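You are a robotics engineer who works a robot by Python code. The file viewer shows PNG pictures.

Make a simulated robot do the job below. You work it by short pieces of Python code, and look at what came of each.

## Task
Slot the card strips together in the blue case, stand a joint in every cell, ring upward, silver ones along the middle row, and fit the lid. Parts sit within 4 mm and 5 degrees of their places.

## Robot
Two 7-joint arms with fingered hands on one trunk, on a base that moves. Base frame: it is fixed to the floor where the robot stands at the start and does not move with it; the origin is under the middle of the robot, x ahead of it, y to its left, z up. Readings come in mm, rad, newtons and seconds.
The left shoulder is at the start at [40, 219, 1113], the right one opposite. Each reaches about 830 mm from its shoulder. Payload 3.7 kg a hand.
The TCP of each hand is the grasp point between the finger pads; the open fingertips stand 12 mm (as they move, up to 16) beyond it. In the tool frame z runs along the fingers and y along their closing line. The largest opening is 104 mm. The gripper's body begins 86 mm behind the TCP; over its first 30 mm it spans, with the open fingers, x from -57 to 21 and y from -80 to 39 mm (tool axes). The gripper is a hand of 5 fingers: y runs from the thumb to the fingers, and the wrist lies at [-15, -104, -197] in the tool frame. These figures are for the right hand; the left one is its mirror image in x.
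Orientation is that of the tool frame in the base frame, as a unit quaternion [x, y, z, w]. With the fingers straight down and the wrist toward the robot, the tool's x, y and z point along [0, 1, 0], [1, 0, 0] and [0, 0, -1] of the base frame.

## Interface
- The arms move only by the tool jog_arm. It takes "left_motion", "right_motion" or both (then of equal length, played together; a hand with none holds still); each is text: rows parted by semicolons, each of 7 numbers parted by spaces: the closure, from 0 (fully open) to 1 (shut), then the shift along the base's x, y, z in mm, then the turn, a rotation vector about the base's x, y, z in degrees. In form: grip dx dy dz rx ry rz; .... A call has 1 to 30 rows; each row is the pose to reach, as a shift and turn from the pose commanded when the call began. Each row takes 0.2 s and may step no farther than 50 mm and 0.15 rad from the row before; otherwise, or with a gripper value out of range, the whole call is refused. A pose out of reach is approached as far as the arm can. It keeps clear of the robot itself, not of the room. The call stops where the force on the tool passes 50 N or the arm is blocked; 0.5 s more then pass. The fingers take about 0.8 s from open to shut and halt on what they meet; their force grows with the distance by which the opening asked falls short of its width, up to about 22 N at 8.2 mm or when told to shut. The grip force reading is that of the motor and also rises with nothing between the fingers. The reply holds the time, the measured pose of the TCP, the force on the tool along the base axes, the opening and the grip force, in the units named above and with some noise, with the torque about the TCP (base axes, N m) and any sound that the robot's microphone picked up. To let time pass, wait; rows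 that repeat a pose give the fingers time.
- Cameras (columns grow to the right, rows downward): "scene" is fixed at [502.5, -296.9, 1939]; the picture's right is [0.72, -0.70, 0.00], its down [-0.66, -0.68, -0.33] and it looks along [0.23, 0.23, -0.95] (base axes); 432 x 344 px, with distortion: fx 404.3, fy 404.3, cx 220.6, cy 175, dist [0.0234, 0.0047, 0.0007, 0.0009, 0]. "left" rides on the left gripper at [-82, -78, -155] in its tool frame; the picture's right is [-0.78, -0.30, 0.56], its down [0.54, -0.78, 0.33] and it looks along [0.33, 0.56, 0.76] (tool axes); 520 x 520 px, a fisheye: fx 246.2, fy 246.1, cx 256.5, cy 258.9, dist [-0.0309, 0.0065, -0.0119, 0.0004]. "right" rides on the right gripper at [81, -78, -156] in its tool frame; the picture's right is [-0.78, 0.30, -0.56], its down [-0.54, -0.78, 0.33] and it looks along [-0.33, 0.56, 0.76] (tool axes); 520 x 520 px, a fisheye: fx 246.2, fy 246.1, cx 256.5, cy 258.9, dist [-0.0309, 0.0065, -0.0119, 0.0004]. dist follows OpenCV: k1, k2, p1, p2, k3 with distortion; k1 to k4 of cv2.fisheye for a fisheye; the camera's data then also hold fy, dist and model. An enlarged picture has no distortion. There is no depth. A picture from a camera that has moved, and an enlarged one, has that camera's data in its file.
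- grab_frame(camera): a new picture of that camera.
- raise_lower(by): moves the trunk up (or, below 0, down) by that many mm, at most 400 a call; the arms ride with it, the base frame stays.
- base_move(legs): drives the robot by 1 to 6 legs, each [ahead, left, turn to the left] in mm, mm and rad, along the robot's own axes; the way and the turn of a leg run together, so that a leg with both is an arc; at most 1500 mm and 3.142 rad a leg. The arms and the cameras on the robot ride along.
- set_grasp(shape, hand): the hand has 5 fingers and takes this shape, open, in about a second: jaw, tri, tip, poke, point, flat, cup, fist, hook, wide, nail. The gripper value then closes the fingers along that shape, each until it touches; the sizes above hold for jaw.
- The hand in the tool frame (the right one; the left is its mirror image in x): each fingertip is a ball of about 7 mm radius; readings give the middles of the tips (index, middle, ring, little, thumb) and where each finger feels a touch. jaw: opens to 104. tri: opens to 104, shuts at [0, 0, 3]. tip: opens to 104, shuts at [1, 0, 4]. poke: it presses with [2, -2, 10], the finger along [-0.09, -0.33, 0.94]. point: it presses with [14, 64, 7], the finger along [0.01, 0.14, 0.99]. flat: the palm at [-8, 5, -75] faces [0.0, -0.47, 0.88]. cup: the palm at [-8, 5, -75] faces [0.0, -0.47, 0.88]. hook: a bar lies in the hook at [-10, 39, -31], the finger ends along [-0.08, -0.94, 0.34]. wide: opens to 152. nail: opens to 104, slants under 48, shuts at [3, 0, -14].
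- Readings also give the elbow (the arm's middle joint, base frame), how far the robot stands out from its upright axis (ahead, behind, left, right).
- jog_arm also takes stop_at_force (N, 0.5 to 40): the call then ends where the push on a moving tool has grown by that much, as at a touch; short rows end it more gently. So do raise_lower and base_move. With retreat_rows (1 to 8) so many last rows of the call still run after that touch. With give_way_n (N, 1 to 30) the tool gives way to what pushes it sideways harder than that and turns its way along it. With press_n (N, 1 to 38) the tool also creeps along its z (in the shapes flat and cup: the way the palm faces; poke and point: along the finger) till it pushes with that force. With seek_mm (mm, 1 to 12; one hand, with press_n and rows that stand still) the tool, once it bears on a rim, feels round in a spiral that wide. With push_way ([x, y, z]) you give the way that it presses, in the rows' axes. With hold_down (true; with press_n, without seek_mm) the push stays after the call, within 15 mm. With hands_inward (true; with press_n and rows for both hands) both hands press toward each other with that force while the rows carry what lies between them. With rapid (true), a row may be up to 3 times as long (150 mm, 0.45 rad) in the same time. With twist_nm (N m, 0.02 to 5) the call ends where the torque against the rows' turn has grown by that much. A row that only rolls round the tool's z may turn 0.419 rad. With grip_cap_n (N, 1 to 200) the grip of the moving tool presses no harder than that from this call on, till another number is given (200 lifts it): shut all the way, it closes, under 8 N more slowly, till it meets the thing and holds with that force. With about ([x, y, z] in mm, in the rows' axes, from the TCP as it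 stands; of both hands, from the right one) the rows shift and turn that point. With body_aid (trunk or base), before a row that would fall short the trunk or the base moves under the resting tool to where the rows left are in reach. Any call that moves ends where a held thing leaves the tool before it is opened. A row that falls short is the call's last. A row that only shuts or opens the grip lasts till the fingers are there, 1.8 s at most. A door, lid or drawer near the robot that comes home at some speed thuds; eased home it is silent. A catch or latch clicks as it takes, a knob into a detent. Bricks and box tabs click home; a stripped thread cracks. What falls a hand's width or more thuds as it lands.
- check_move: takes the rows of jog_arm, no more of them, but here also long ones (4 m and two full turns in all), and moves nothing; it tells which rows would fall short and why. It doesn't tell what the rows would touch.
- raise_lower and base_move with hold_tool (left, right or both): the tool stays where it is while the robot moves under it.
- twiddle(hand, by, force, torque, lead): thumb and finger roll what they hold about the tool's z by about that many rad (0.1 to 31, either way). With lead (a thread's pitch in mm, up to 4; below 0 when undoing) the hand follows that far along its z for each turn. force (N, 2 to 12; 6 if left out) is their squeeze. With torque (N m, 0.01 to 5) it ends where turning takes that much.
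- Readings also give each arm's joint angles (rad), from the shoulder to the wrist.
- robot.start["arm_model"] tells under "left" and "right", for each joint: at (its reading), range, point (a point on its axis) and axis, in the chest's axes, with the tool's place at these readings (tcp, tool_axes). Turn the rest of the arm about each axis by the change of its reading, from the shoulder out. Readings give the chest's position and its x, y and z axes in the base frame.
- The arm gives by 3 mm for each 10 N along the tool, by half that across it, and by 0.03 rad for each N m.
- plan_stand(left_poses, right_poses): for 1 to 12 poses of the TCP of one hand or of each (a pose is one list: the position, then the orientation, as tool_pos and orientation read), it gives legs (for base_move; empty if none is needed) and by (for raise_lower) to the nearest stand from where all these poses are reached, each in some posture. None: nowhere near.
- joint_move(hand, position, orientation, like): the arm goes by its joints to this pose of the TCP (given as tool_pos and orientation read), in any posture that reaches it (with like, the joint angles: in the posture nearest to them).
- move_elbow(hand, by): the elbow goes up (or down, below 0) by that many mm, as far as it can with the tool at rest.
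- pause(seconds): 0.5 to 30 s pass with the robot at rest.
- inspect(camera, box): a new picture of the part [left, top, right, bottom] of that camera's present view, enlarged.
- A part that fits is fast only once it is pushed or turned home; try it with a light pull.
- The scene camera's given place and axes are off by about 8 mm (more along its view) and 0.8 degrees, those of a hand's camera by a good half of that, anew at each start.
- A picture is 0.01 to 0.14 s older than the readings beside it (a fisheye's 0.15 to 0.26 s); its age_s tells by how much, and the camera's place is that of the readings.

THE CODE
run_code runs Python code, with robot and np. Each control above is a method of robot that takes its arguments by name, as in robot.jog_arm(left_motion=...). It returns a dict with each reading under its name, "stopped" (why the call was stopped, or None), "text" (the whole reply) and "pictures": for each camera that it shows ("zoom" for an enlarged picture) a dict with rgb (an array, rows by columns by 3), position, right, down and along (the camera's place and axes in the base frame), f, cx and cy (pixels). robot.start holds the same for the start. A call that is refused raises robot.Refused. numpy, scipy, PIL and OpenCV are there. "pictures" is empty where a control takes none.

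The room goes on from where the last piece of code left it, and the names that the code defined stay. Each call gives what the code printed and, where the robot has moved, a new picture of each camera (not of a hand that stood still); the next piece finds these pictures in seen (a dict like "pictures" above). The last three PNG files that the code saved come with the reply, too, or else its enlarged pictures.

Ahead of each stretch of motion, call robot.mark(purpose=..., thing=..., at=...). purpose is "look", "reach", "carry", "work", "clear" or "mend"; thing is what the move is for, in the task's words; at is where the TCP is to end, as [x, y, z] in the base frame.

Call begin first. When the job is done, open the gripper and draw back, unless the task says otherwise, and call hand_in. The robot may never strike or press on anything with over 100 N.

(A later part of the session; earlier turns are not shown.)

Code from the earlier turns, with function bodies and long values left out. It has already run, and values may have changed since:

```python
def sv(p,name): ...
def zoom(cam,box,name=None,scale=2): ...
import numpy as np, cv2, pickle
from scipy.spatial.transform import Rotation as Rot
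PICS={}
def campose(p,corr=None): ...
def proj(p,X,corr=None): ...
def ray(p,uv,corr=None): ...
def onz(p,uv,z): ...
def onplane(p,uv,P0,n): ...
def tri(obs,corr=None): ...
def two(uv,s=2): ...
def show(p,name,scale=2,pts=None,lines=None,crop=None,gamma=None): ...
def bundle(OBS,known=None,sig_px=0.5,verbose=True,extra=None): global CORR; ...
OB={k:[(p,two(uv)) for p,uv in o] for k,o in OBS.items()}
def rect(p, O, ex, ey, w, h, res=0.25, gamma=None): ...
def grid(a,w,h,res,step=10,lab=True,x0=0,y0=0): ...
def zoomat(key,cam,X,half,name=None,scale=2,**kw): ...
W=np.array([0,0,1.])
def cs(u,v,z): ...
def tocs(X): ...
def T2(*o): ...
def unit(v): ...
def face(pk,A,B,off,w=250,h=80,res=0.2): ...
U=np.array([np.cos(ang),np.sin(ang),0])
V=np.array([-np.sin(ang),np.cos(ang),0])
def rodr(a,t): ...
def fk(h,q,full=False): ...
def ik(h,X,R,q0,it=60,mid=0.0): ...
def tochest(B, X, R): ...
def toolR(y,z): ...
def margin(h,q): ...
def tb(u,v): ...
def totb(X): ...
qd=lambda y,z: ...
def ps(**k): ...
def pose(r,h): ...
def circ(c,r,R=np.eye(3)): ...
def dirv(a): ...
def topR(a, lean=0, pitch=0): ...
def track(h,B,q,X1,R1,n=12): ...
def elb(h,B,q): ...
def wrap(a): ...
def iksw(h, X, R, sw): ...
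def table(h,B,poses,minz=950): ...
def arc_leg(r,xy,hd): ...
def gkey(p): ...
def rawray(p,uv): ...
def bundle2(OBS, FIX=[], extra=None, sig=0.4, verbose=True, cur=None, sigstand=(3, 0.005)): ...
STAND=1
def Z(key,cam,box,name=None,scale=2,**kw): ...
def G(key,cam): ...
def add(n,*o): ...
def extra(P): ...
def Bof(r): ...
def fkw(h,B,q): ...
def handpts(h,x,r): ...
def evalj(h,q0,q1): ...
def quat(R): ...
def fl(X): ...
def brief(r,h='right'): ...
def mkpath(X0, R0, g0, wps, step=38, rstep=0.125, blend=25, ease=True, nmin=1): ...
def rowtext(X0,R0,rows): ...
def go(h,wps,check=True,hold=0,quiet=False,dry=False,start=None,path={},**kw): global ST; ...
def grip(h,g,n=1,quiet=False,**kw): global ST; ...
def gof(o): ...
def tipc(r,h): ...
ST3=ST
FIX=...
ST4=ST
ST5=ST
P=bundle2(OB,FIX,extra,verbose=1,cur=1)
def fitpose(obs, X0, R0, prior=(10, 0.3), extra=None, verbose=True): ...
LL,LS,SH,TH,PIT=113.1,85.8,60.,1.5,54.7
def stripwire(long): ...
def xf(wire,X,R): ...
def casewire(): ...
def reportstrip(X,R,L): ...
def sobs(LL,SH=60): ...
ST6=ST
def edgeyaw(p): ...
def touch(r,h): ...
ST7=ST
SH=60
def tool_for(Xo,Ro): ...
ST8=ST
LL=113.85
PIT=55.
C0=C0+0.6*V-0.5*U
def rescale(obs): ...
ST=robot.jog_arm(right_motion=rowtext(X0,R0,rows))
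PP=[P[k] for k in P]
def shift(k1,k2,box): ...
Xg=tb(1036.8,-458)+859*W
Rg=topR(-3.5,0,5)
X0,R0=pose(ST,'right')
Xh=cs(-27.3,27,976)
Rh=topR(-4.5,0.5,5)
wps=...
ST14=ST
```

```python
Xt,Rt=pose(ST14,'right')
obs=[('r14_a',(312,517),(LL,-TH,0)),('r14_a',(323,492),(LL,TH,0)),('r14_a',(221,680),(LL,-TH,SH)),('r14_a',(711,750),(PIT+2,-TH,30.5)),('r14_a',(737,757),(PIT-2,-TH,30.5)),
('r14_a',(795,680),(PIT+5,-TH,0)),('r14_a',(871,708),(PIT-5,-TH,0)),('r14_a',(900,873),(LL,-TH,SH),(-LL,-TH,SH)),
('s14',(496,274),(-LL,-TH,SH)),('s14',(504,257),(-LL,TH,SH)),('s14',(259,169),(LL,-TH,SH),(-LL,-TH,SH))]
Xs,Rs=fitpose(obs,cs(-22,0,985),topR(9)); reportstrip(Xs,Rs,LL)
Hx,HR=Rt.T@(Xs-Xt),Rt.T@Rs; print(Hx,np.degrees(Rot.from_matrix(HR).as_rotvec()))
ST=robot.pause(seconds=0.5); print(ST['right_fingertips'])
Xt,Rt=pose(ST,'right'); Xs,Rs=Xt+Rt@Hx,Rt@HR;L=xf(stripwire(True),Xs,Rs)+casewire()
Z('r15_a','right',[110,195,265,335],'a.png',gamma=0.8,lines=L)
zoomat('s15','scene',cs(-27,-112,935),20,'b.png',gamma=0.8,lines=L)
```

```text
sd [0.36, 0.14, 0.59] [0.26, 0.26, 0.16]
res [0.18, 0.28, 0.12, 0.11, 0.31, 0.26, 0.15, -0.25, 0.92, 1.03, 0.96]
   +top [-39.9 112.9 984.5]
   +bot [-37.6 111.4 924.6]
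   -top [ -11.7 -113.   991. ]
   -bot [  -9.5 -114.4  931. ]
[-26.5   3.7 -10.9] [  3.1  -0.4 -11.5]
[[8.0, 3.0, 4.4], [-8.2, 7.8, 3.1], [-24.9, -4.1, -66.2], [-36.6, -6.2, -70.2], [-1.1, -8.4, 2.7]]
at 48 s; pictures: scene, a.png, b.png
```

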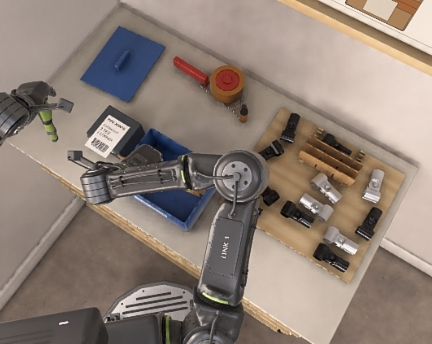

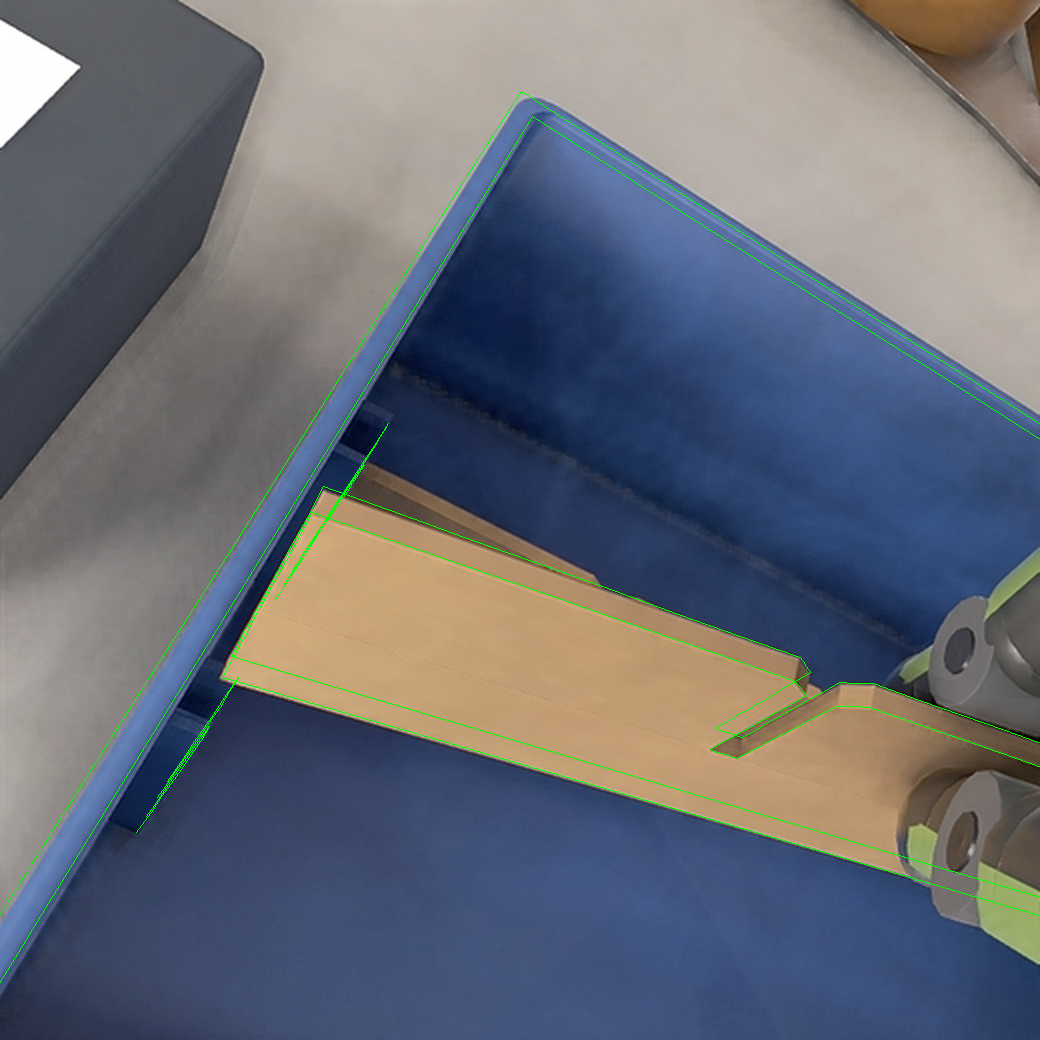

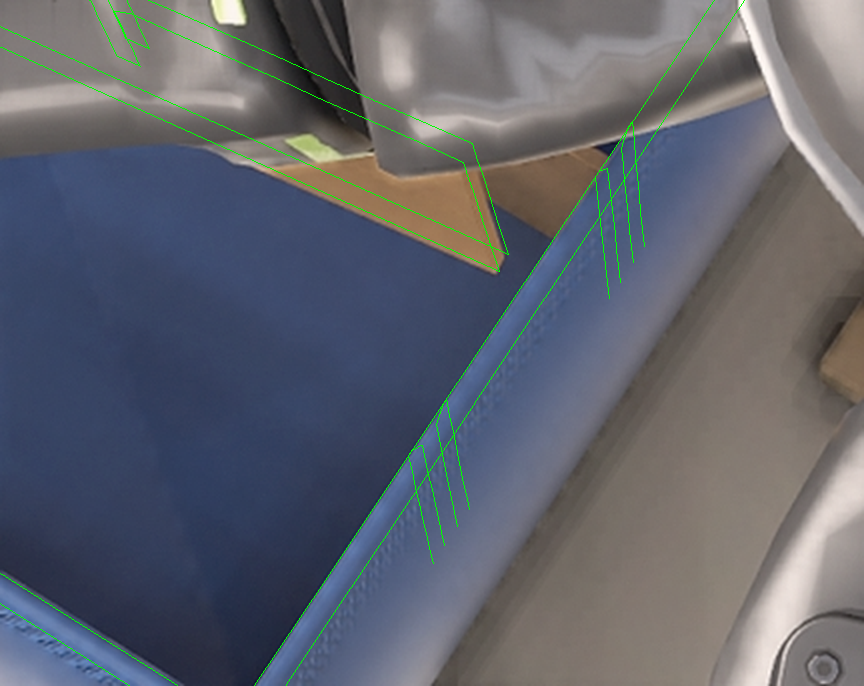

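```python
obs2=[o for o in obs if o[0]=='r14_a']; obs2=[('r15_a',)+o[1:] for o in obs2]+[('s15',(496,274),(-LL,-TH,SH)),('s15',(504,257),(-LL,TH,SH)),('s15',(259,169),(LL,-TH,SH),(-LL,-TH,SH))]
Xs,Rs=fitpose(obs2,Xs,Rs); reportstrip(Xs,Rs,LL); Hx,HR=Rt.T@(Xs-Xt),Rt.T@Rs
X,R=tool_for(cs(-27.3,0,975.5),topR(0))
go('right',[(X,R,1)],path=dict(step=12,rstep=0.05),hold=3);
Xt,Rt=pose(ST,'right'); Xs,Rs=Xt+Rt@Hx,Rt@HR; reportstrip(Xs,Rs,LL); L=xf(stripwire(True),Xs,Rs)+casewire()
Z('r16_a','right',[110,195,265,335],'a.png',gamma=0.8,lines=L)
zoomat('s16','scene',cs(-27,-112,935),20,'b.png',gamma=0.8,lines=L)
Z('l16','left',[400,230,500,340],'c.png',gamma=0.7,lines=L)
```

```text
sd [0.36, 0.14, 0.59] [0.26, 0.26, 0.16]
res [0.18, 0.29, 0.12, 0.11, 0.31, 0.26, 0.14, -0.24, 0.92, 1.04, 0.96]
   +top [-39.8 112.8 984.4]
   +bot [-37.6 111.4 924.5]
   -top [ -11.7 -113.   990.9]
   -bot [  -9.5 -114.5  930.9]
t 49.2 stopped None | tcp uvz [621.4 -71.1 964.6] case [-24.6  25.8] yaw -11.7 z-axis [0.055, -0.001, -0.998] | F [-0.5, 0.5, -0.3] M [0.01, 0.04, 0.0] open 0.0 gf 6.7
   q [2.07, 0.39, -1.98, 1.96, 1.44, -1.72, 2.4] elbow [ 634. -314. 1252.] chest z 1112.8 tips [[8.9, 2.6, 3.8], [-8.2, 7.8, 3.1], [-24.9, -4.1, -66.2], [-36.6, -6.2, -70.2], [-0.1, -8.6, 3.2]]
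   > left_mean force: [-0.11, -0.09, 0.09]
   > right_mean force: [-0.22, 0.0, 0.03]
   > right_touch: [[8.1, -1.7, 4.1], [-9.8, 1.3, 3.2], -, -, [0.6, -2.6, 3.3]]
   > right joints allow a turn about the tool's z of: [1.222, -4.887]
   err [ 0.6 -0.8 -0.1] [-0.09, -0.07, -0.08] rows 7
   +top [-26.8 113.  975.2]
   +bot [-26.8 112.9 915.2]
   -top [ -27.1 -114.7  975.7]
   -bot [ -27.1 -114.8  915.7]
at 49 s; pictures: scene, right, a.png, b.png, c.png
```

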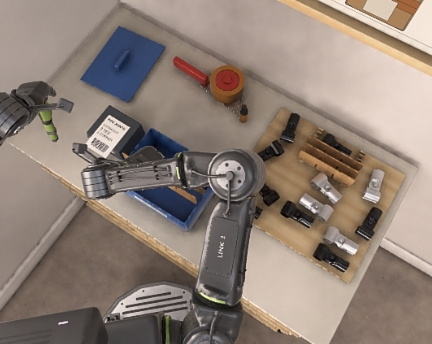

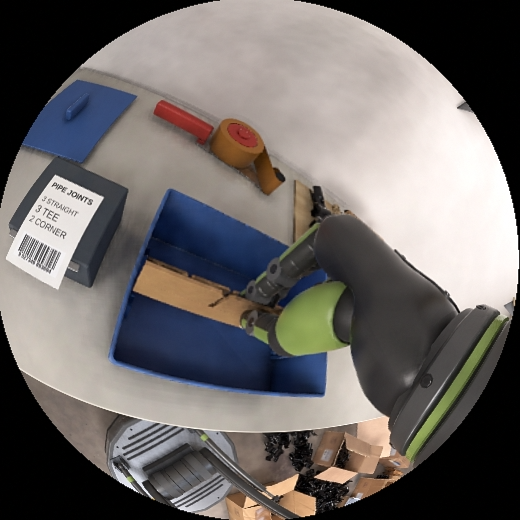

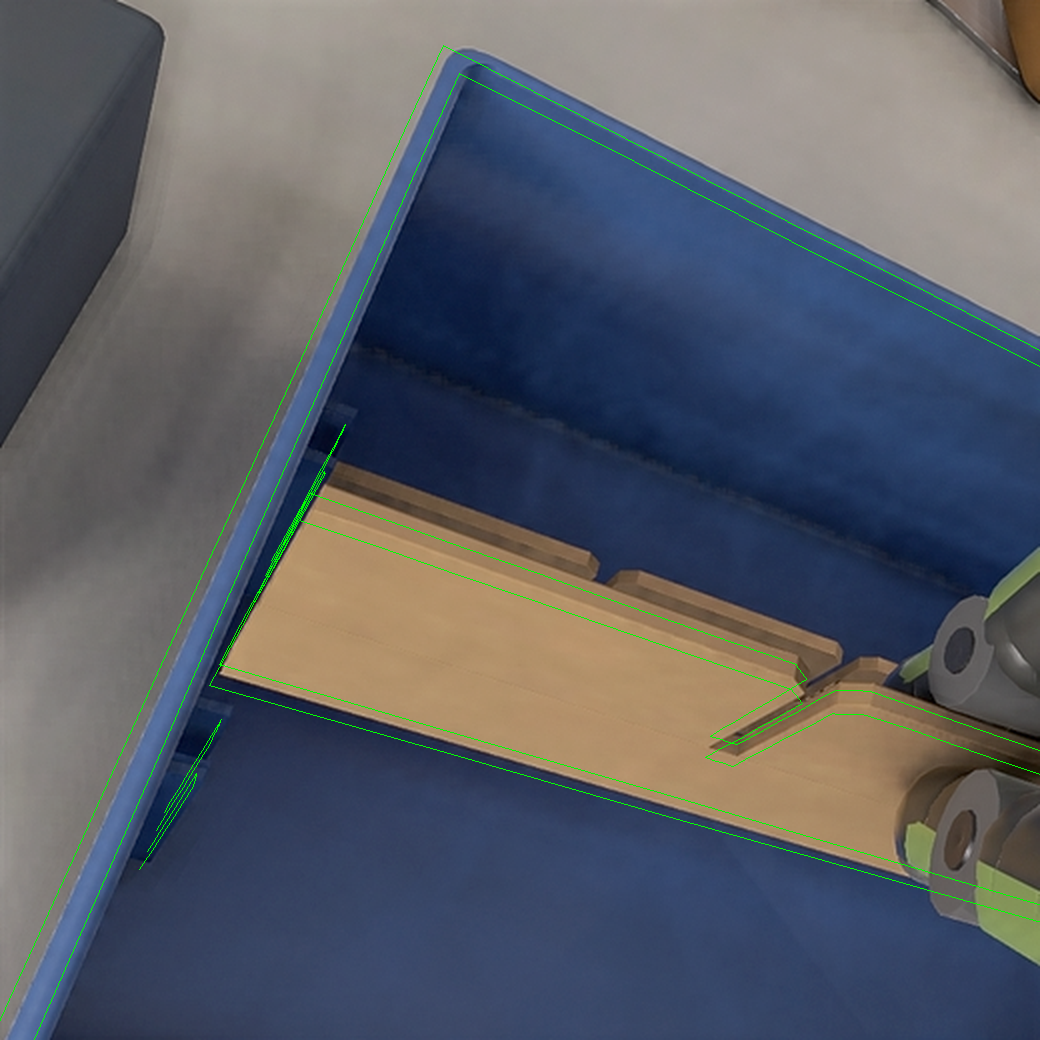

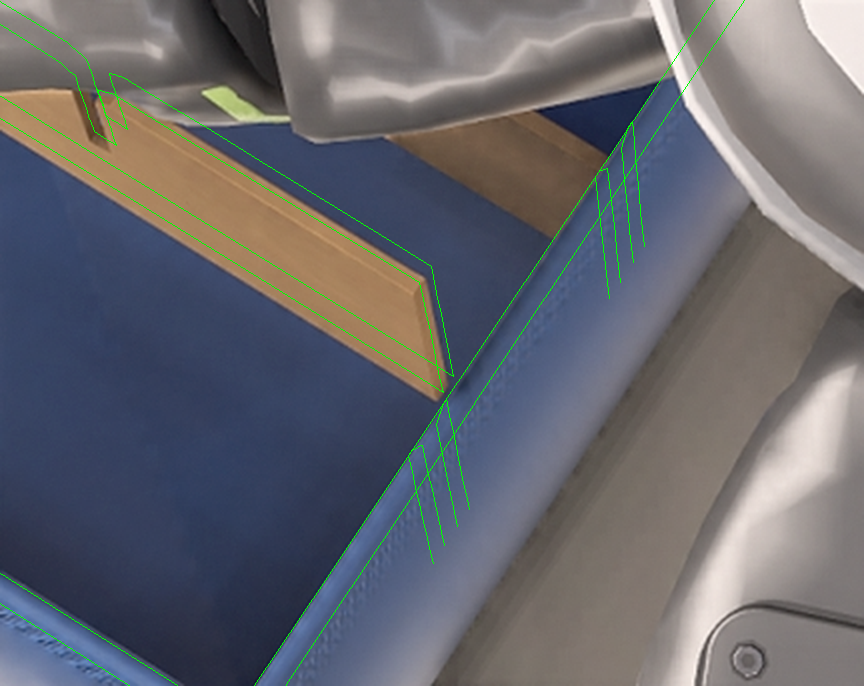

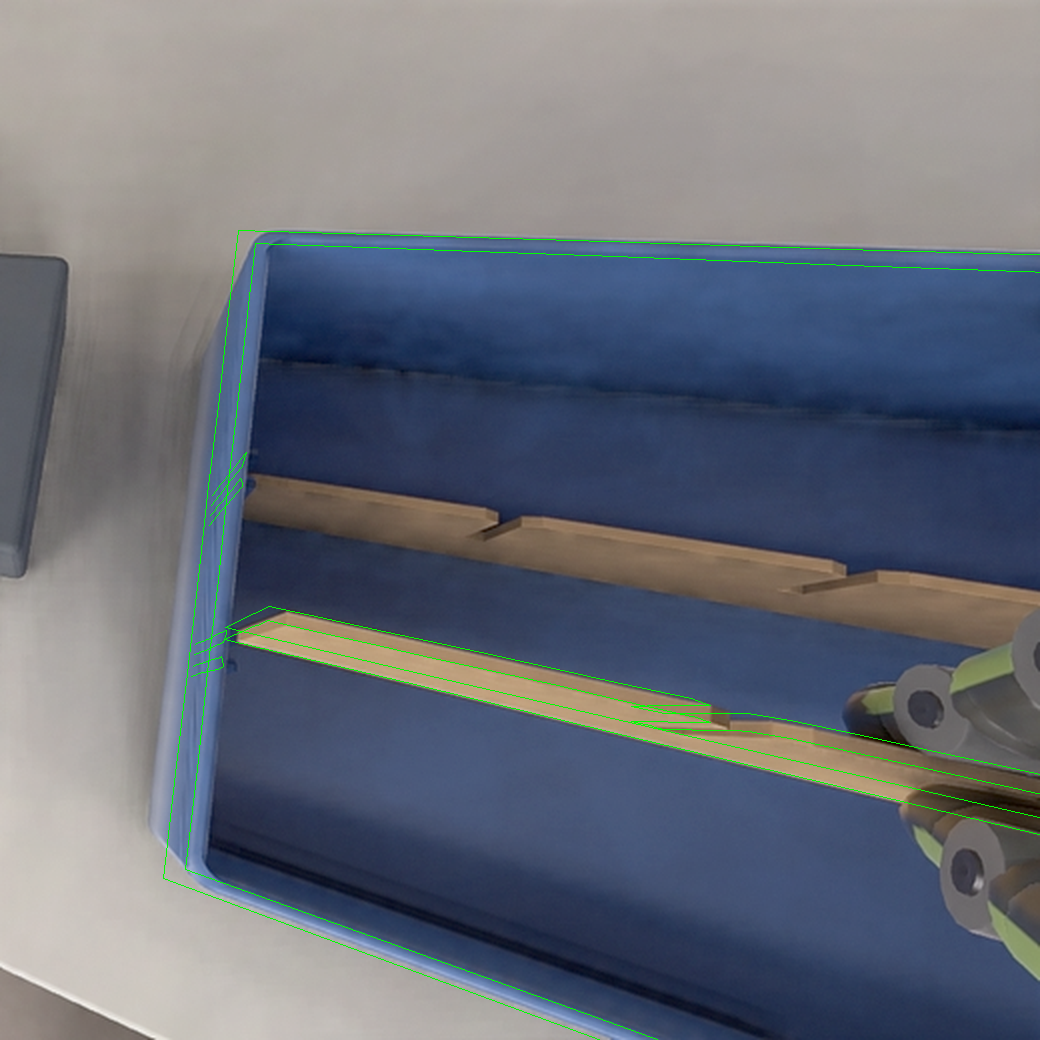

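```python
def camintool(key,r,h='right'):
    p=PICS[key]; R=np.stack([p['right'],p['down'],p['along']],1); X,Rt=pose(r,h)
    return Rt.T@(p['position']-X),Rt.T@R
ref=camintool('right0',robot.start)[1]
for k,r in (('right0',robot.start),('r3_st',ST3),('r4_st',ST4),('r5_a',ST5),('r6_a',ST6),('r7_a',ST7),('r8_a',ST8),('r14_a',ST14),('r16_a',ST)):
    t,R=camintool(k,r); print(k,t.round(2).tolist(),np.degrees(Rot.from_matrix(R@ref.T).as_rotvec()).round(2).tolist(),PICS[k]['f'],PICS[k]['cx'],PICS[k]['cy'])
print(ST['right_orientation'],ST['right_tool_pos'],PICS['r15_a']['f'],PICS['r15_a']['cx'],PICS['r15_a']['cy'])
```

```text
right0 [81.43, -77.76, -156.95] [0.0, 0.0, -0.0] 246.2 256.5 258.9
r3_st [81.15, -79.24, -155.71] [0.14, 0.16, 0.12] 439.4 321.3 134.7
r4_st [81.98, -79.06, -155.04] [0.08, 0.11, 0.1] 360.1 347.3 114.1
r5_a [80.27, -77.18, -154.06] [0.12, -0.05, 0.1] 689.7 495.2 237.7
r6_a [80.46, -77.05, -153.98] [0.13, -0.07, 0.11] 689.7 495.2 237.7
r7_a [80.36, -77.07, -153.97] [0.13, -0.06, 0.11] 689.7 495.2 237.7
r8_a [80.21, -78.28, -155.97] [0.12, 0.17, 0.23] 689.7 495.2 237.7
r14_a [81.0, -76.94, -157.23] [0.26, 0.15, 0.2] 689.7 495.2 237.7
r16_a [80.46, -75.94, -155.6] [0.12, 0.05, 0.07] 689.7 495.2 237.7
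[0.693, 0.72, 0.023, 0.015] [620.3, 79.9, 964.6] 689.7 495.2 237.7
at 49 s; pictures: none, as the robot has not moved
```

```python
lib9=r'''
MOUNT={'right':np.array([81.,-77.8,-156.]),'left':np.array([-81.6,-77.8,-155.6])}
def orth(R): u,s,vt=np.linalg.svd(R); return u@vt
def fixpose(p,X,Rt):
    h=p['cam']; Rg=orth(np.stack([p['right'],p['down'],p['along']],1))
    if Rt is None: Rt=Rg@MROT[h].T
    R=orth(0.35*Rg+0.65*Rt@MROT[h]); p['position']=np.array(X)+R@MROT[h].T@MOUNT[h]
    p['right'],p['down'],p['along']=R.T.copy(); p['fixed']=True; p.pop('dpose',None)
def Z(key,cam,box,name=None,scale=2,**kw):
    r=robot.inspect(camera=cam,box=[int(round(x)) for x in box])
    p=dict(r['pictures']['zoom']); p['cam']=cam; p['stand']=STAND; PICS[key]=p
    if cam!='scene': fixpose(p,*pose(ST,cam))
    if name: show(p,name,scale,**kw)
    return p
def G(key,cam):
    r=robot.grab_frame(camera=cam); p=dict(r['pictures'][cam]); p['cam']=cam; p['stand']=STAND; PICS[key]=p
    if cam!='scene': fixpose(p,*pose(ST,cam))
    return p
'''
exec(lib9)
MROT={'right':orth(sum(camintool(k,r)[1] for k,r in (('right0',robot.start),('r3_st',ST3),('r4_st',ST4),('r5_a',ST5),('r8_a',ST8),('r14_a',ST14),('r16_a',ST))))}
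MROT['left']=orth(camintool('left0',robot.start,'left')[1]+camintool('l16',ST,'left')[1])
print(camintool('left0',robot.start,'left')[0],camintool('l16',ST,'left')[0])
qR=lambda q: Rot.from_quat(q).as_matrix()
cnt={}
for k,p in PICS.items():
    if p['cam']=='scene' or p.get('fixed'): continue
    h=p['cam']; src=None
    if p.get('stand',0)==0: src=pose(robot.start,h)
    elif k.startswith('r1_'): src=(np.array([817.5,-1.1,1102.3]),qR([0.298,0.955,0,0]))
    elif k.startswith('l1_'): src=(np.array([532.9,297.5,1081.4]),qR([0.297,0.955,-0.001,0]))
    elif k.startswith('r2_'): src=(tb(723.9,-365.4)+1000.4*W,None)
    elif k.startswith('r3_'): src=pose(ST3,h)
    elif k.startswith('r4_'): src=pose(ST4,h)
    elif k.startswith('r5_'): src=pose(ST5,h)
    elif k.startswith('r8_'): src=pose(ST8,h)
    elif k=='r12': src=(tb(1032.2,-459.2)+894.3*W,None)
    elif k in('r16_a','l16'): src=pose(ST,h)
    if src is None: continue
    if h=='left' and p.get('stand',0)==0 and k.startswith('hl'): pass
    key=gkey(p); old=p['position'].copy(); fixpose(p,*src); cnt[k.split('_')[0]]=(p['position']-old).round(1)
print(cnt)
add('Lb_l',('r12',(231,332)));add('S3_l',('r12',(16,643)));add('S3_r',('r12',(790,893)));add('board_fr',('r12',(920,744)))
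add('pl_fr',('r16_a',(0,0))); OB['pl_fr'].pop()
P=bundle2(OB,FIX,extra,verbose=1,cur=1)
for k in P:
    if k[0] in 'LR' and k[1] in 'nf' or k[:3] in('lab','flo'): print(k,tocs(P[k]),tri(OB[k])[1])
for k in ('Lb_l','Lb_r','S1_l','S1_r','S2_l','S2_r','S3_l','S3_r','board_nl','tab_fr'): print(k,P[k],totb(P[k]),tri(OB[k])[1])
for k,p in PICS.items():
    if 'dpose' in p and k in('B1','C1','r1_st','l1_lab','r2_st','r3_st','r5_a','r12'): print(k,p['dpose'][:3],np.degrees(p['dpose'][3:]).round(2).tolist())
show('r16_a','a.png',gamma=0.8,lines=casewire())
```

```text
[ -82.4  -75.9 -155.7] [ -82.3  -78.  -155.6]
{'right0': array([-0.2, -0.4, -1.1]), 'left0': array([-1.9,  0.8, -0.1]), 'B1': array([-0.2, -0.4, -1.1]), 'C1': array([-1.9,  0.8, -0.1]), 'B2': array([-0.2, -0.4, -1.1]), 'C2': array([-1.9,  0.8, -0.1]), 't1': array([-0.2, -0.4, -1.1]), 't3': array([-1.9,  0.8, -0.1]), 'J': array([-0.2, -0.4, -1.1]), 'rib': array([-0.2, -0.4, -1.1]), 'st': array([-1.9,  0.8, -0.1]), 'cs': array([-1.9,  0.8, -0.1]), 'cab': array([-0.2, -0.4, -1.1]), 'hl': array([-1.7,  0.6,  0. ]), 'hr': array([-0.6, -0.2, -1.3]), 'r1': array([-0.6,  1.2,  0.4]), 'l1': array([ 1.4, -1.5, -1.2]), 'r2': array([-0.7, -0.8,  0. ]), 'r3': array([-0.2,  1.5,  0.4]), 'r4': array([0.6, 1.4, 1.1]), 'r5': array([-0.8,  1. ,  1.7]), 'r8': array([ 0.4,  0.8, -0. ]), 'r12': array([-0.8, -0.5, -1. ]), 'r16': array([-1.9,  0.5,  0.3]), 'l16': array([-0.4,  0.5, -0. ])}
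scene [ 3.2  0.5 -1.4] [0.14, -0.15, -0.22]
left [-5.1 -3.2 -0.4] [-0.01, 0.31, 0.4]
right [-0.5 -1.9  7.6] [0.16, -0.13, -0.06]
stands [0] [[-0.1  0. ]] [0.02]
groups 0.48 0.0018
fix hl_l [0.1 1.5 0.8]
fix hr_r [0.5 0.  0.4]
fix hr_r [0.6 0.  0.5]
fix r3_st [ 0.8 -1.5 -0.8]
fix r3_st [ 1.1 -1.7 -0.7]
fix s_h3 [ 1.  -0.3  0.5]
fix s_h3 [1.3 1.1 0.5]
lab_tl [-90.1  55.9 876.1] [0.0, 0.0, 0.0]
lab_tr [-90.2 -54.7 875.9] [0.1, 0.7, 0.7]
lab_br [-90.4 -53.8 847.5] [0.1, 0.1, 0.1]
floor_fl [ 85.9 112.6 808.1] [0.1, 0.2, 0.2, 0.3]
Lff_t [ 34.1 109.  878. ] [0.4, 0.2, 0.6]
Lfn_t [ 22.5 108.6 878.2] [0.5, 1.1, 0.6]
Lnf_t [-20.2 109.  877.6] [0.3, 0.4, 0.2]
Lnn_t [-31.1 108.8 877.5] [0.2, 0.9, 1.0]
Rnf_t [ -20.4 -108.1  877.5] [0.3, 0.3]
Rnn_t [ -32.  -106.1  880.1] [0.6, 0.6]
Rfn_t [  22.3 -106.6  879.5] [0.5, 0.5]
Rnn_w [ -32.4 -112.9  878.8] [0.1, 0.1]
Rfn_w [  22.4 -113.1  878.5] [0.1, 0.1]
Rnn_b [ -32.9 -107.3  809. ] [0.2, 0.2]
Rfn_b [  22.  -107.8  807.7] [0.4, 0.4]
Lfn_b [ 22.6 109.3 807. ] [0.4, 0.3, 0.2]
Lnn_b [-32.9 108.8 808.9] [0.2, 0.2]
Lb_l [1096.5 -111.   869.2] [1037.9 -370.6] [0.5, 0.4, 0.7, 0.6]
Lb_r [1147.5 -330.6  869.4] [1034.8 -596.1] [0.7, 0.1, 0.7, 0.5, 0.3, 0.4]
S1_l [ 981.1 -135.9  869.4] [ 919.9 -367.1] [0.4, 0.3, 0.7, 0.7]
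S1_r [1020.8 -302.7  869.3] [ 918.5 -538.6] [0.6, 0.3, 0.6, 0.2, 0.2, 0.5]
S2_l [1008.  -129.6  869.4] [ 947.6 -367.5] [0.3, 0.4, 0.2]
S2_r [1047.  -296.6  869.4] [ 945.4 -538.9] [0.4, 0.2, 0.6, 0.2, 0.2]
S3_l [1033.8 -124.   869.7] [ 973.9 -368.2] [0.3, 0.7, 1.2, 0.8]
S3_r [1073.  -290.2  869.2] [ 972.1 -539. ] [0.5, 0.2, 0.7, 0.4, 0.2, 0.2]
board_nl [714.5 -71.9 808.1] [ 676.4 -241.1] [0.7, 0.6, 0.5, 0.7, 0.5, 0.3]
tab_fr [1218.  -407.3  800.6] [1084.9 -687.4] [0.1, 0.3, 0.4, 0.6, 0.1]
B1 [-0.2  0.2  0.3] [0.03, -0.09, 0.06]
C1 [-0.  -0.  -0.1] [-0.04, -0.0, -0.02]
r1_st [ 0.1 -0.  -0.1] [-0.06, 0.03, 0.03]
l1_lab [-0. -0.  0.] [-0.01, 0.0, -0.01]
r2_st [ 0.4  0.3 -0.5] [-0.01, -0.04, -0.1]
r3_st [-0.4 -0.2 -0. ] [0.01, 0.04, 0.04]
r5_a [-0.4 -0.2  0.1] [-0.02, 0.06, -0.0]
r12 [0.4 0.2 0.2] [0.01, -0.06, -0.0]
at 49 s; pictures: a.png
```

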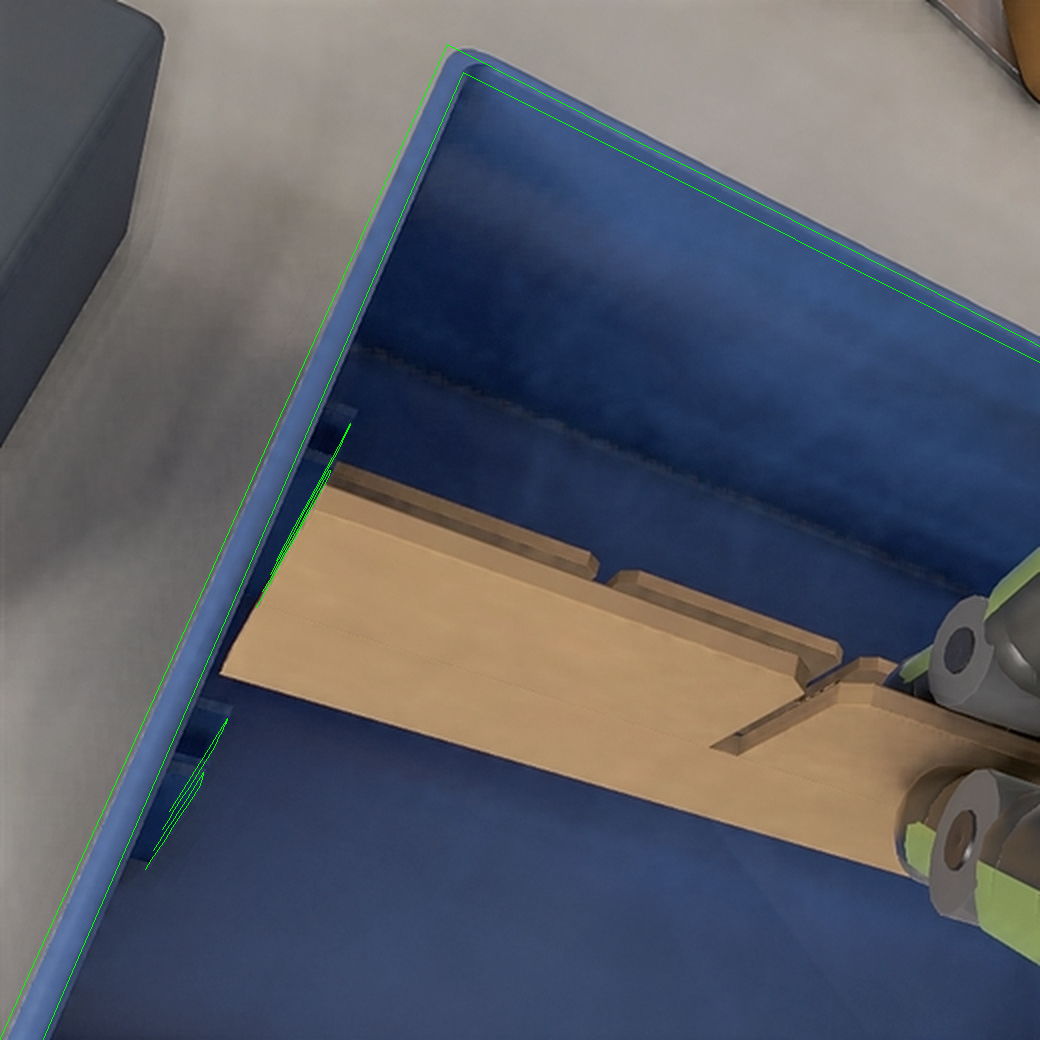

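```python
C0=C0+1.15*U+0.65*V; LL=113.0; IV=114.0; PIT=54.6; LS=85.7; IU=86.8; ZF=807.5; ZR=911
Xt,Rt=pose(ST,'right')
obs=[('r16_a',(312,511),(LL,-TH,0)),('r16_a',(324,485),(LL,TH,0)),('r16_a',(220,675),(LL,-TH,SH)),('r16_a',(710,747),(PIT+2,-TH,30.5)),('r16_a',(737,755),(PIT-2,-TH,30.5)),
('r16_a',(795,678),(PIT+5,-TH,0)),('r16_a',(871,706),(PIT-5,-TH,0)),('r16_a',(900,872),(LL,-TH,SH),(-LL,-TH,SH)),
('s16',(438,402),(-LL,-TH,SH)),('s16',(448,386),(-LL,TH,SH)),('s16',(414,292),(-LL,-TH,0)),('s16',(426,278),(-LL,TH,0)),('s16',(0,131),(LL,-TH,SH),(-LL,-TH,SH))]
Xs,Rs=fitpose(obs,Xs,Rs); reportstrip(Xs,Rs,LL); Hx,HR=Rt.T@(Xs-Xt),Rt.T@Rs; print(Hx,np.degrees(Rot.from_matrix(HR).as_rotvec()))
print('left wall',[tocs(onz('r16_a',two(uv),909.5)) for uv in ((462,95),(52,1039))],'right wall',[tocs(onz('s16',two(uv),909.5)) for uv in ((257,686),(668,80))])
print('ribs',[tocs(onz('r16_a',two(uv),877.7)) for uv in ((357,410),(234,707))])
L=xf(stripwire(True),Xs,Rs)+casewire()
show('r16_a','a.png',gamma=0.7,lines=L);show('s16','b.png',gamma=0.7,lines=L)
```

```text
sd [0.26, 0.12, 0.5] [0.24, 0.24, 0.13]
res [0.19, 0.17, 0.22, 0.15, 0.23, 0.19, 0.12, -0.31, 0.82, 0.85, 0.27, 0.64, 1.11]
   +top [-26.8 112.2 974.5]
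   +bot [-26.3 112.2 914.5]
   -top [ -28.6 -113.8  974.5]
   -bot [ -28.1 -113.8  914.5]
[-25.7   3.9 -10. ] [  2.7  -0.3 -11.2]
left wall [array([ 82.3, 113. , 909.5]), array([-72.4, 113.4, 909.5])] right wall [array([ -81.1, -114.3,  909.5]), array([  33. , -115.2,  909.5])]
ribs [array([ 34.4, 107.8, 877.7]), array([-20.9, 107.7, 877.7])]
at 49 s; pictures: a.png, b.png
```

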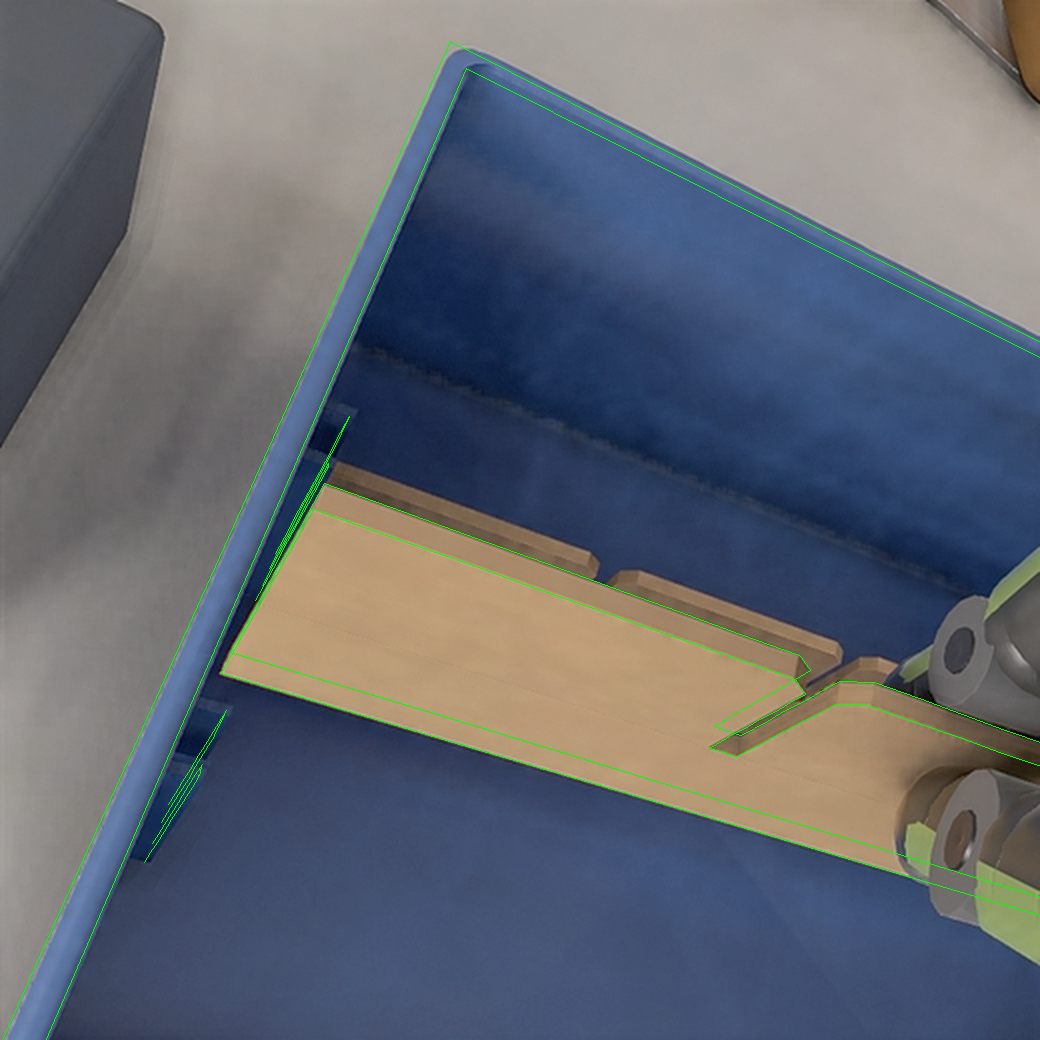

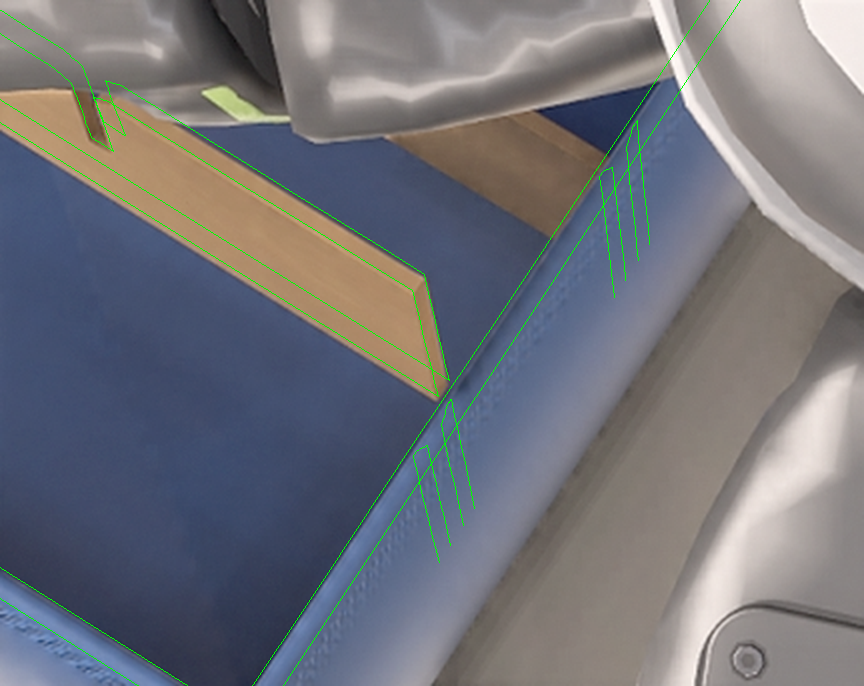

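```python
X1,R1=tool_for(cs(-26.6,-0.4,973.5),topR(0)); X2,R2=tool_for(cs(-26.6,-0.3,927),topR(0))
go('right',[(X1,R1,1,1),(X2,R2,1)],path=dict(step=7,rstep=0.01),hold=2,stop_at_force=3);
Xt,Rt=pose(ST,'right'); Xs,Rs=Xt+Rt@Hx,Rt@HR; reportstrip(Xs,Rs,LL); L=xf(stripwire(True),Xs,Rs)+casewire()
Z('r17_a','right',[110,195,265,335],'a.png',gamma=0.7,lines=L)
zoomat('s17','scene',cs(-27,-112,935),20,'b.png',gamma=0.8,lines=L)
Z('r17_f','right',[255,320,365,420],'c.png',lines=L,gamma=0.7)
```

```text
t 52.0 stopped None | tcp uvz [621.9 -70.  916.2] case [-25.2  26.2] yaw -11.1 z-axis [0.048, 0.007, -0.999] | F [0.2, -0.4, 0.0] M [-0.01, 0.02, 0.01] open 0.0 gf 7.2
   q [1.97, 0.38, -2.03, 1.97, 1.34, -1.68, 2.46] elbow [ 643. -300. 1224.] chest z 1112.8 tips [[8.9, 2.6, 3.8], [-8.2, 7.8, 3.1], [-24.9, -4.1, -66.2], [-36.6, -6.2, -70.2], [-0.1, -8.6, 3.2]]
   > left_mean force: [-0.22, 0.29, 0.07]
   > right_mean force: [0.39, 0.43, 0.06]
   > right_touch: [[8.2, -2.3, 3.9], [-9.6, 2.3, 3.3], -, -, [0.2, -3.5, 3.5]]
   > right joints allow a turn about the tool's z of: [0.873, -1.745]
   err [-0.4  0.5 -0.9] [0.39, 0.05, 0.12] rows 11
   +top [-27.  113.2 926.7]
   +bot [-27.  113.6 866.7]
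   -top [ -26.6 -112.8  925.2]
   -bot [ -26.5 -112.4  865.2]
at 52 s; pictures: scene, right, a.png, b.png, c.png
```

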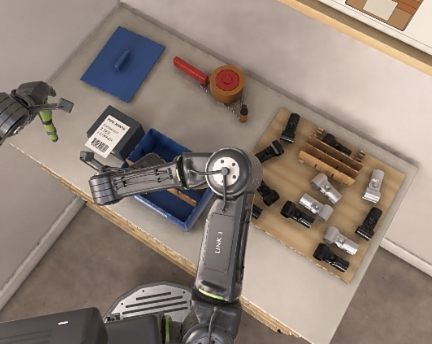

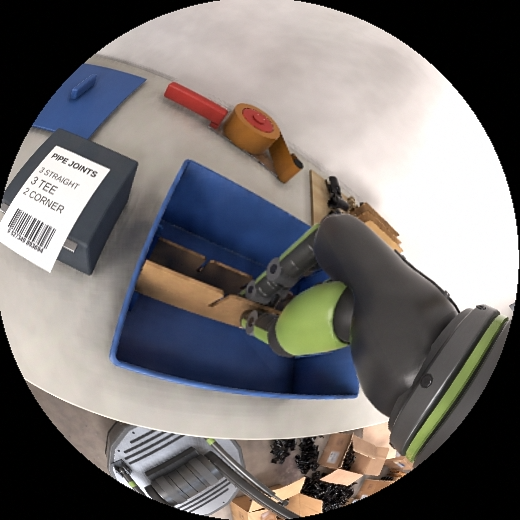

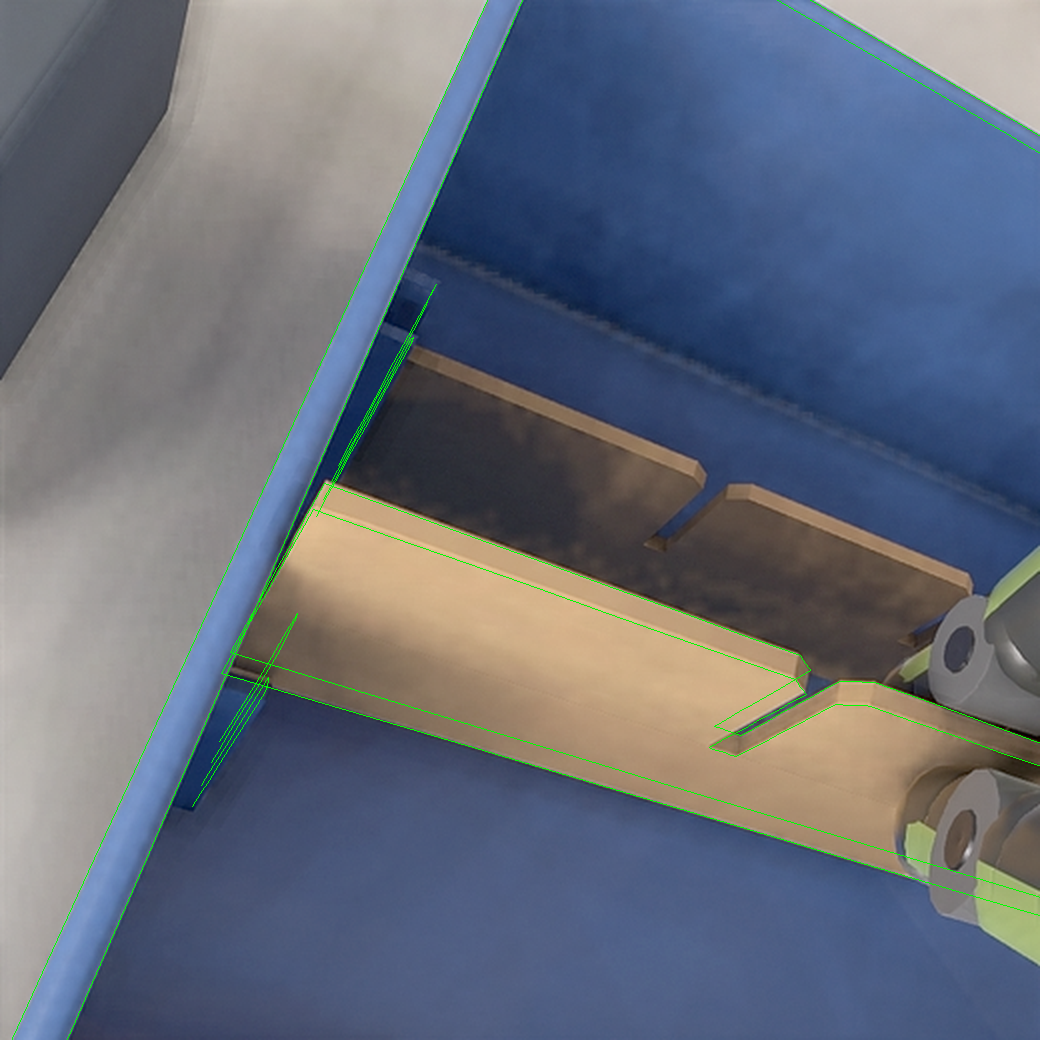

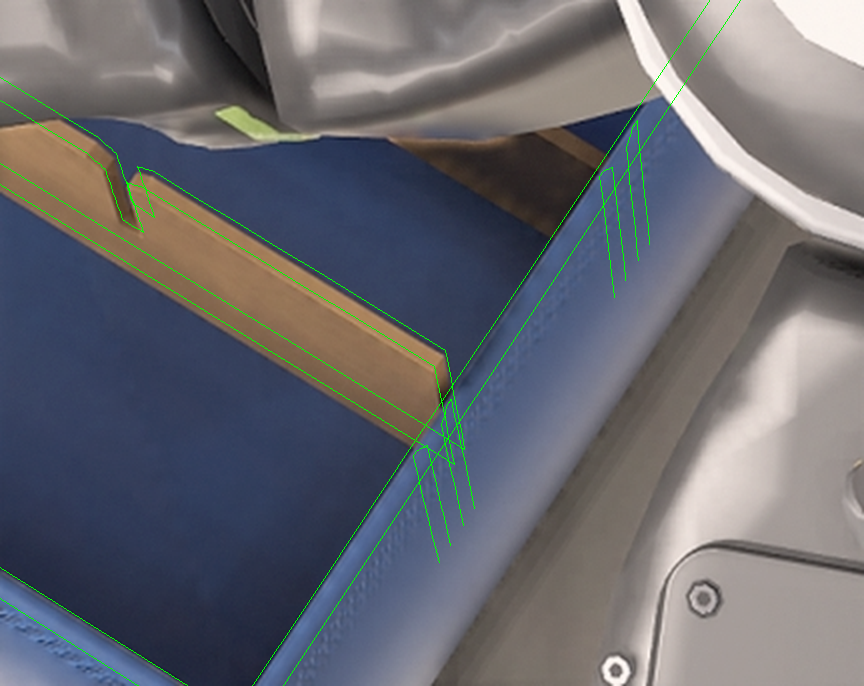

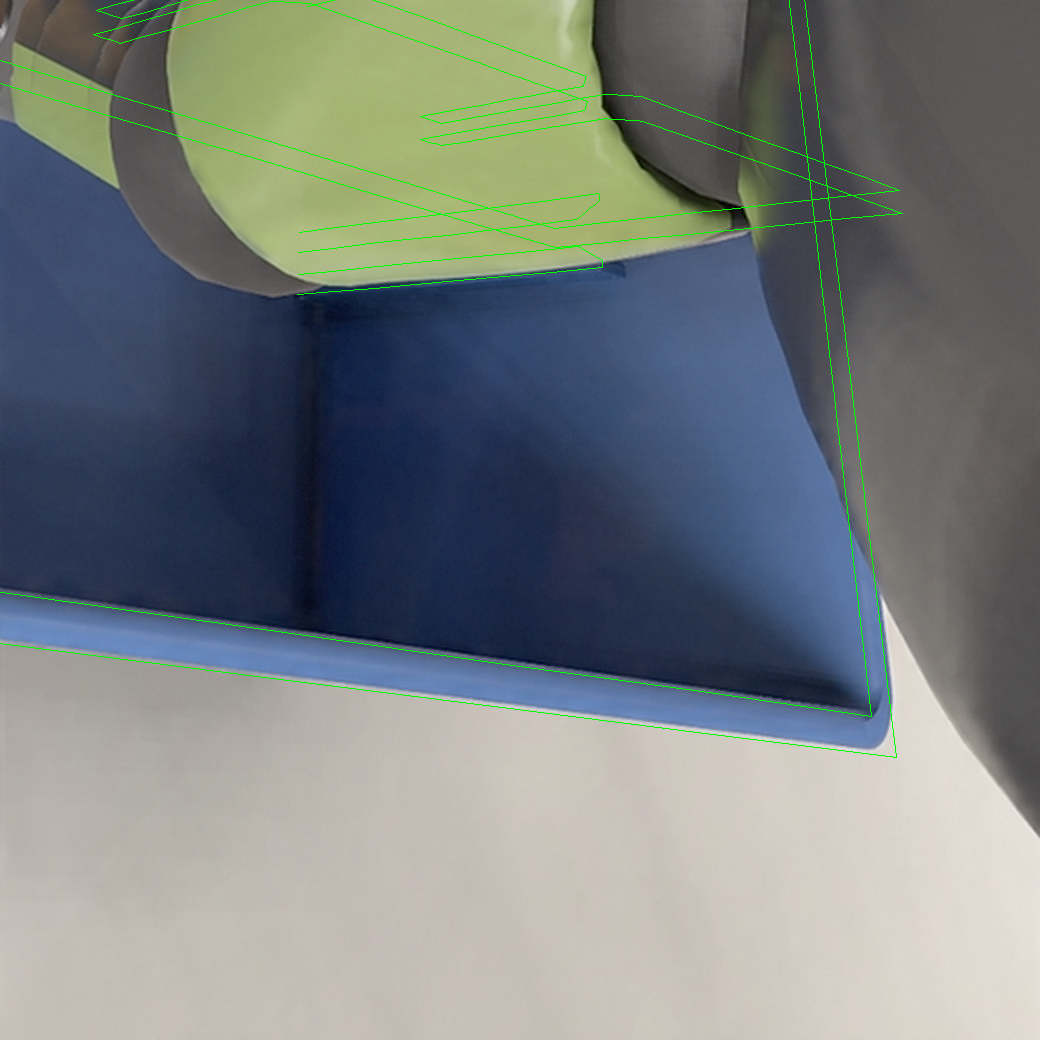

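```python
X2,R2=tool_for(cs(-26.9,-0.2,866),topR(0))
go('right',[(X2,R2,1)],path=dict(step=9),hold=1,stop_at_force=3);
Xt,Rt=pose(ST,'right'); Xs,Rs=Xt+Rt@Hx,Rt@HR; reportstrip(Xs,Rs,LL); L=xf(stripwire(True),Xs,Rs)+casewire()
Z('r18_a','right',[110,195,265,335],'a.png',gamma=0.6,lines=L)
```

```text
t 55.2 stopped None | tcp uvz [621.5 -69.5 856.4] case [-25.7  26.8] yaw -11.2 z-axis [0.046, -0.009, -0.999] | F [-0.5, 0.2, 0.3] M [0.0, -0.03, 0.01] open 0.0 gf 7.5
   q [1.86, 0.33, -2.11, 1.94, 1.25, -1.62, 2.52] elbow [ 646. -283. 1189.] chest z 1111.4 tips [[8.3, 3.0, 4.7], [-9.1, 7.2, 3.9], [-24.9, -4.1, -66.2], [-36.6, -6.2, -70.2], [-0.1, -8.6, 3.2]]
   > right_touch: [[6.9, -1.6, 3.9], [-9.9, 1.7, 4.0], -, -, [0.2, -2.8, 3.1]]
   > right joints allow a turn about the tool's z of: [1.047, -1.745]
   err [-0.7  0.9  0.3] [-0.5, -0.05, 0.02] rows 9
   +top [-27.3 113.9 865.6]
   +bot [-27.4 113.4 805.6]
   -top [ -27.3 -112.1  867.5]
   -bot [ -27.3 -112.6  807.5]
at 55 s; pictures: scene, right, a.png
```

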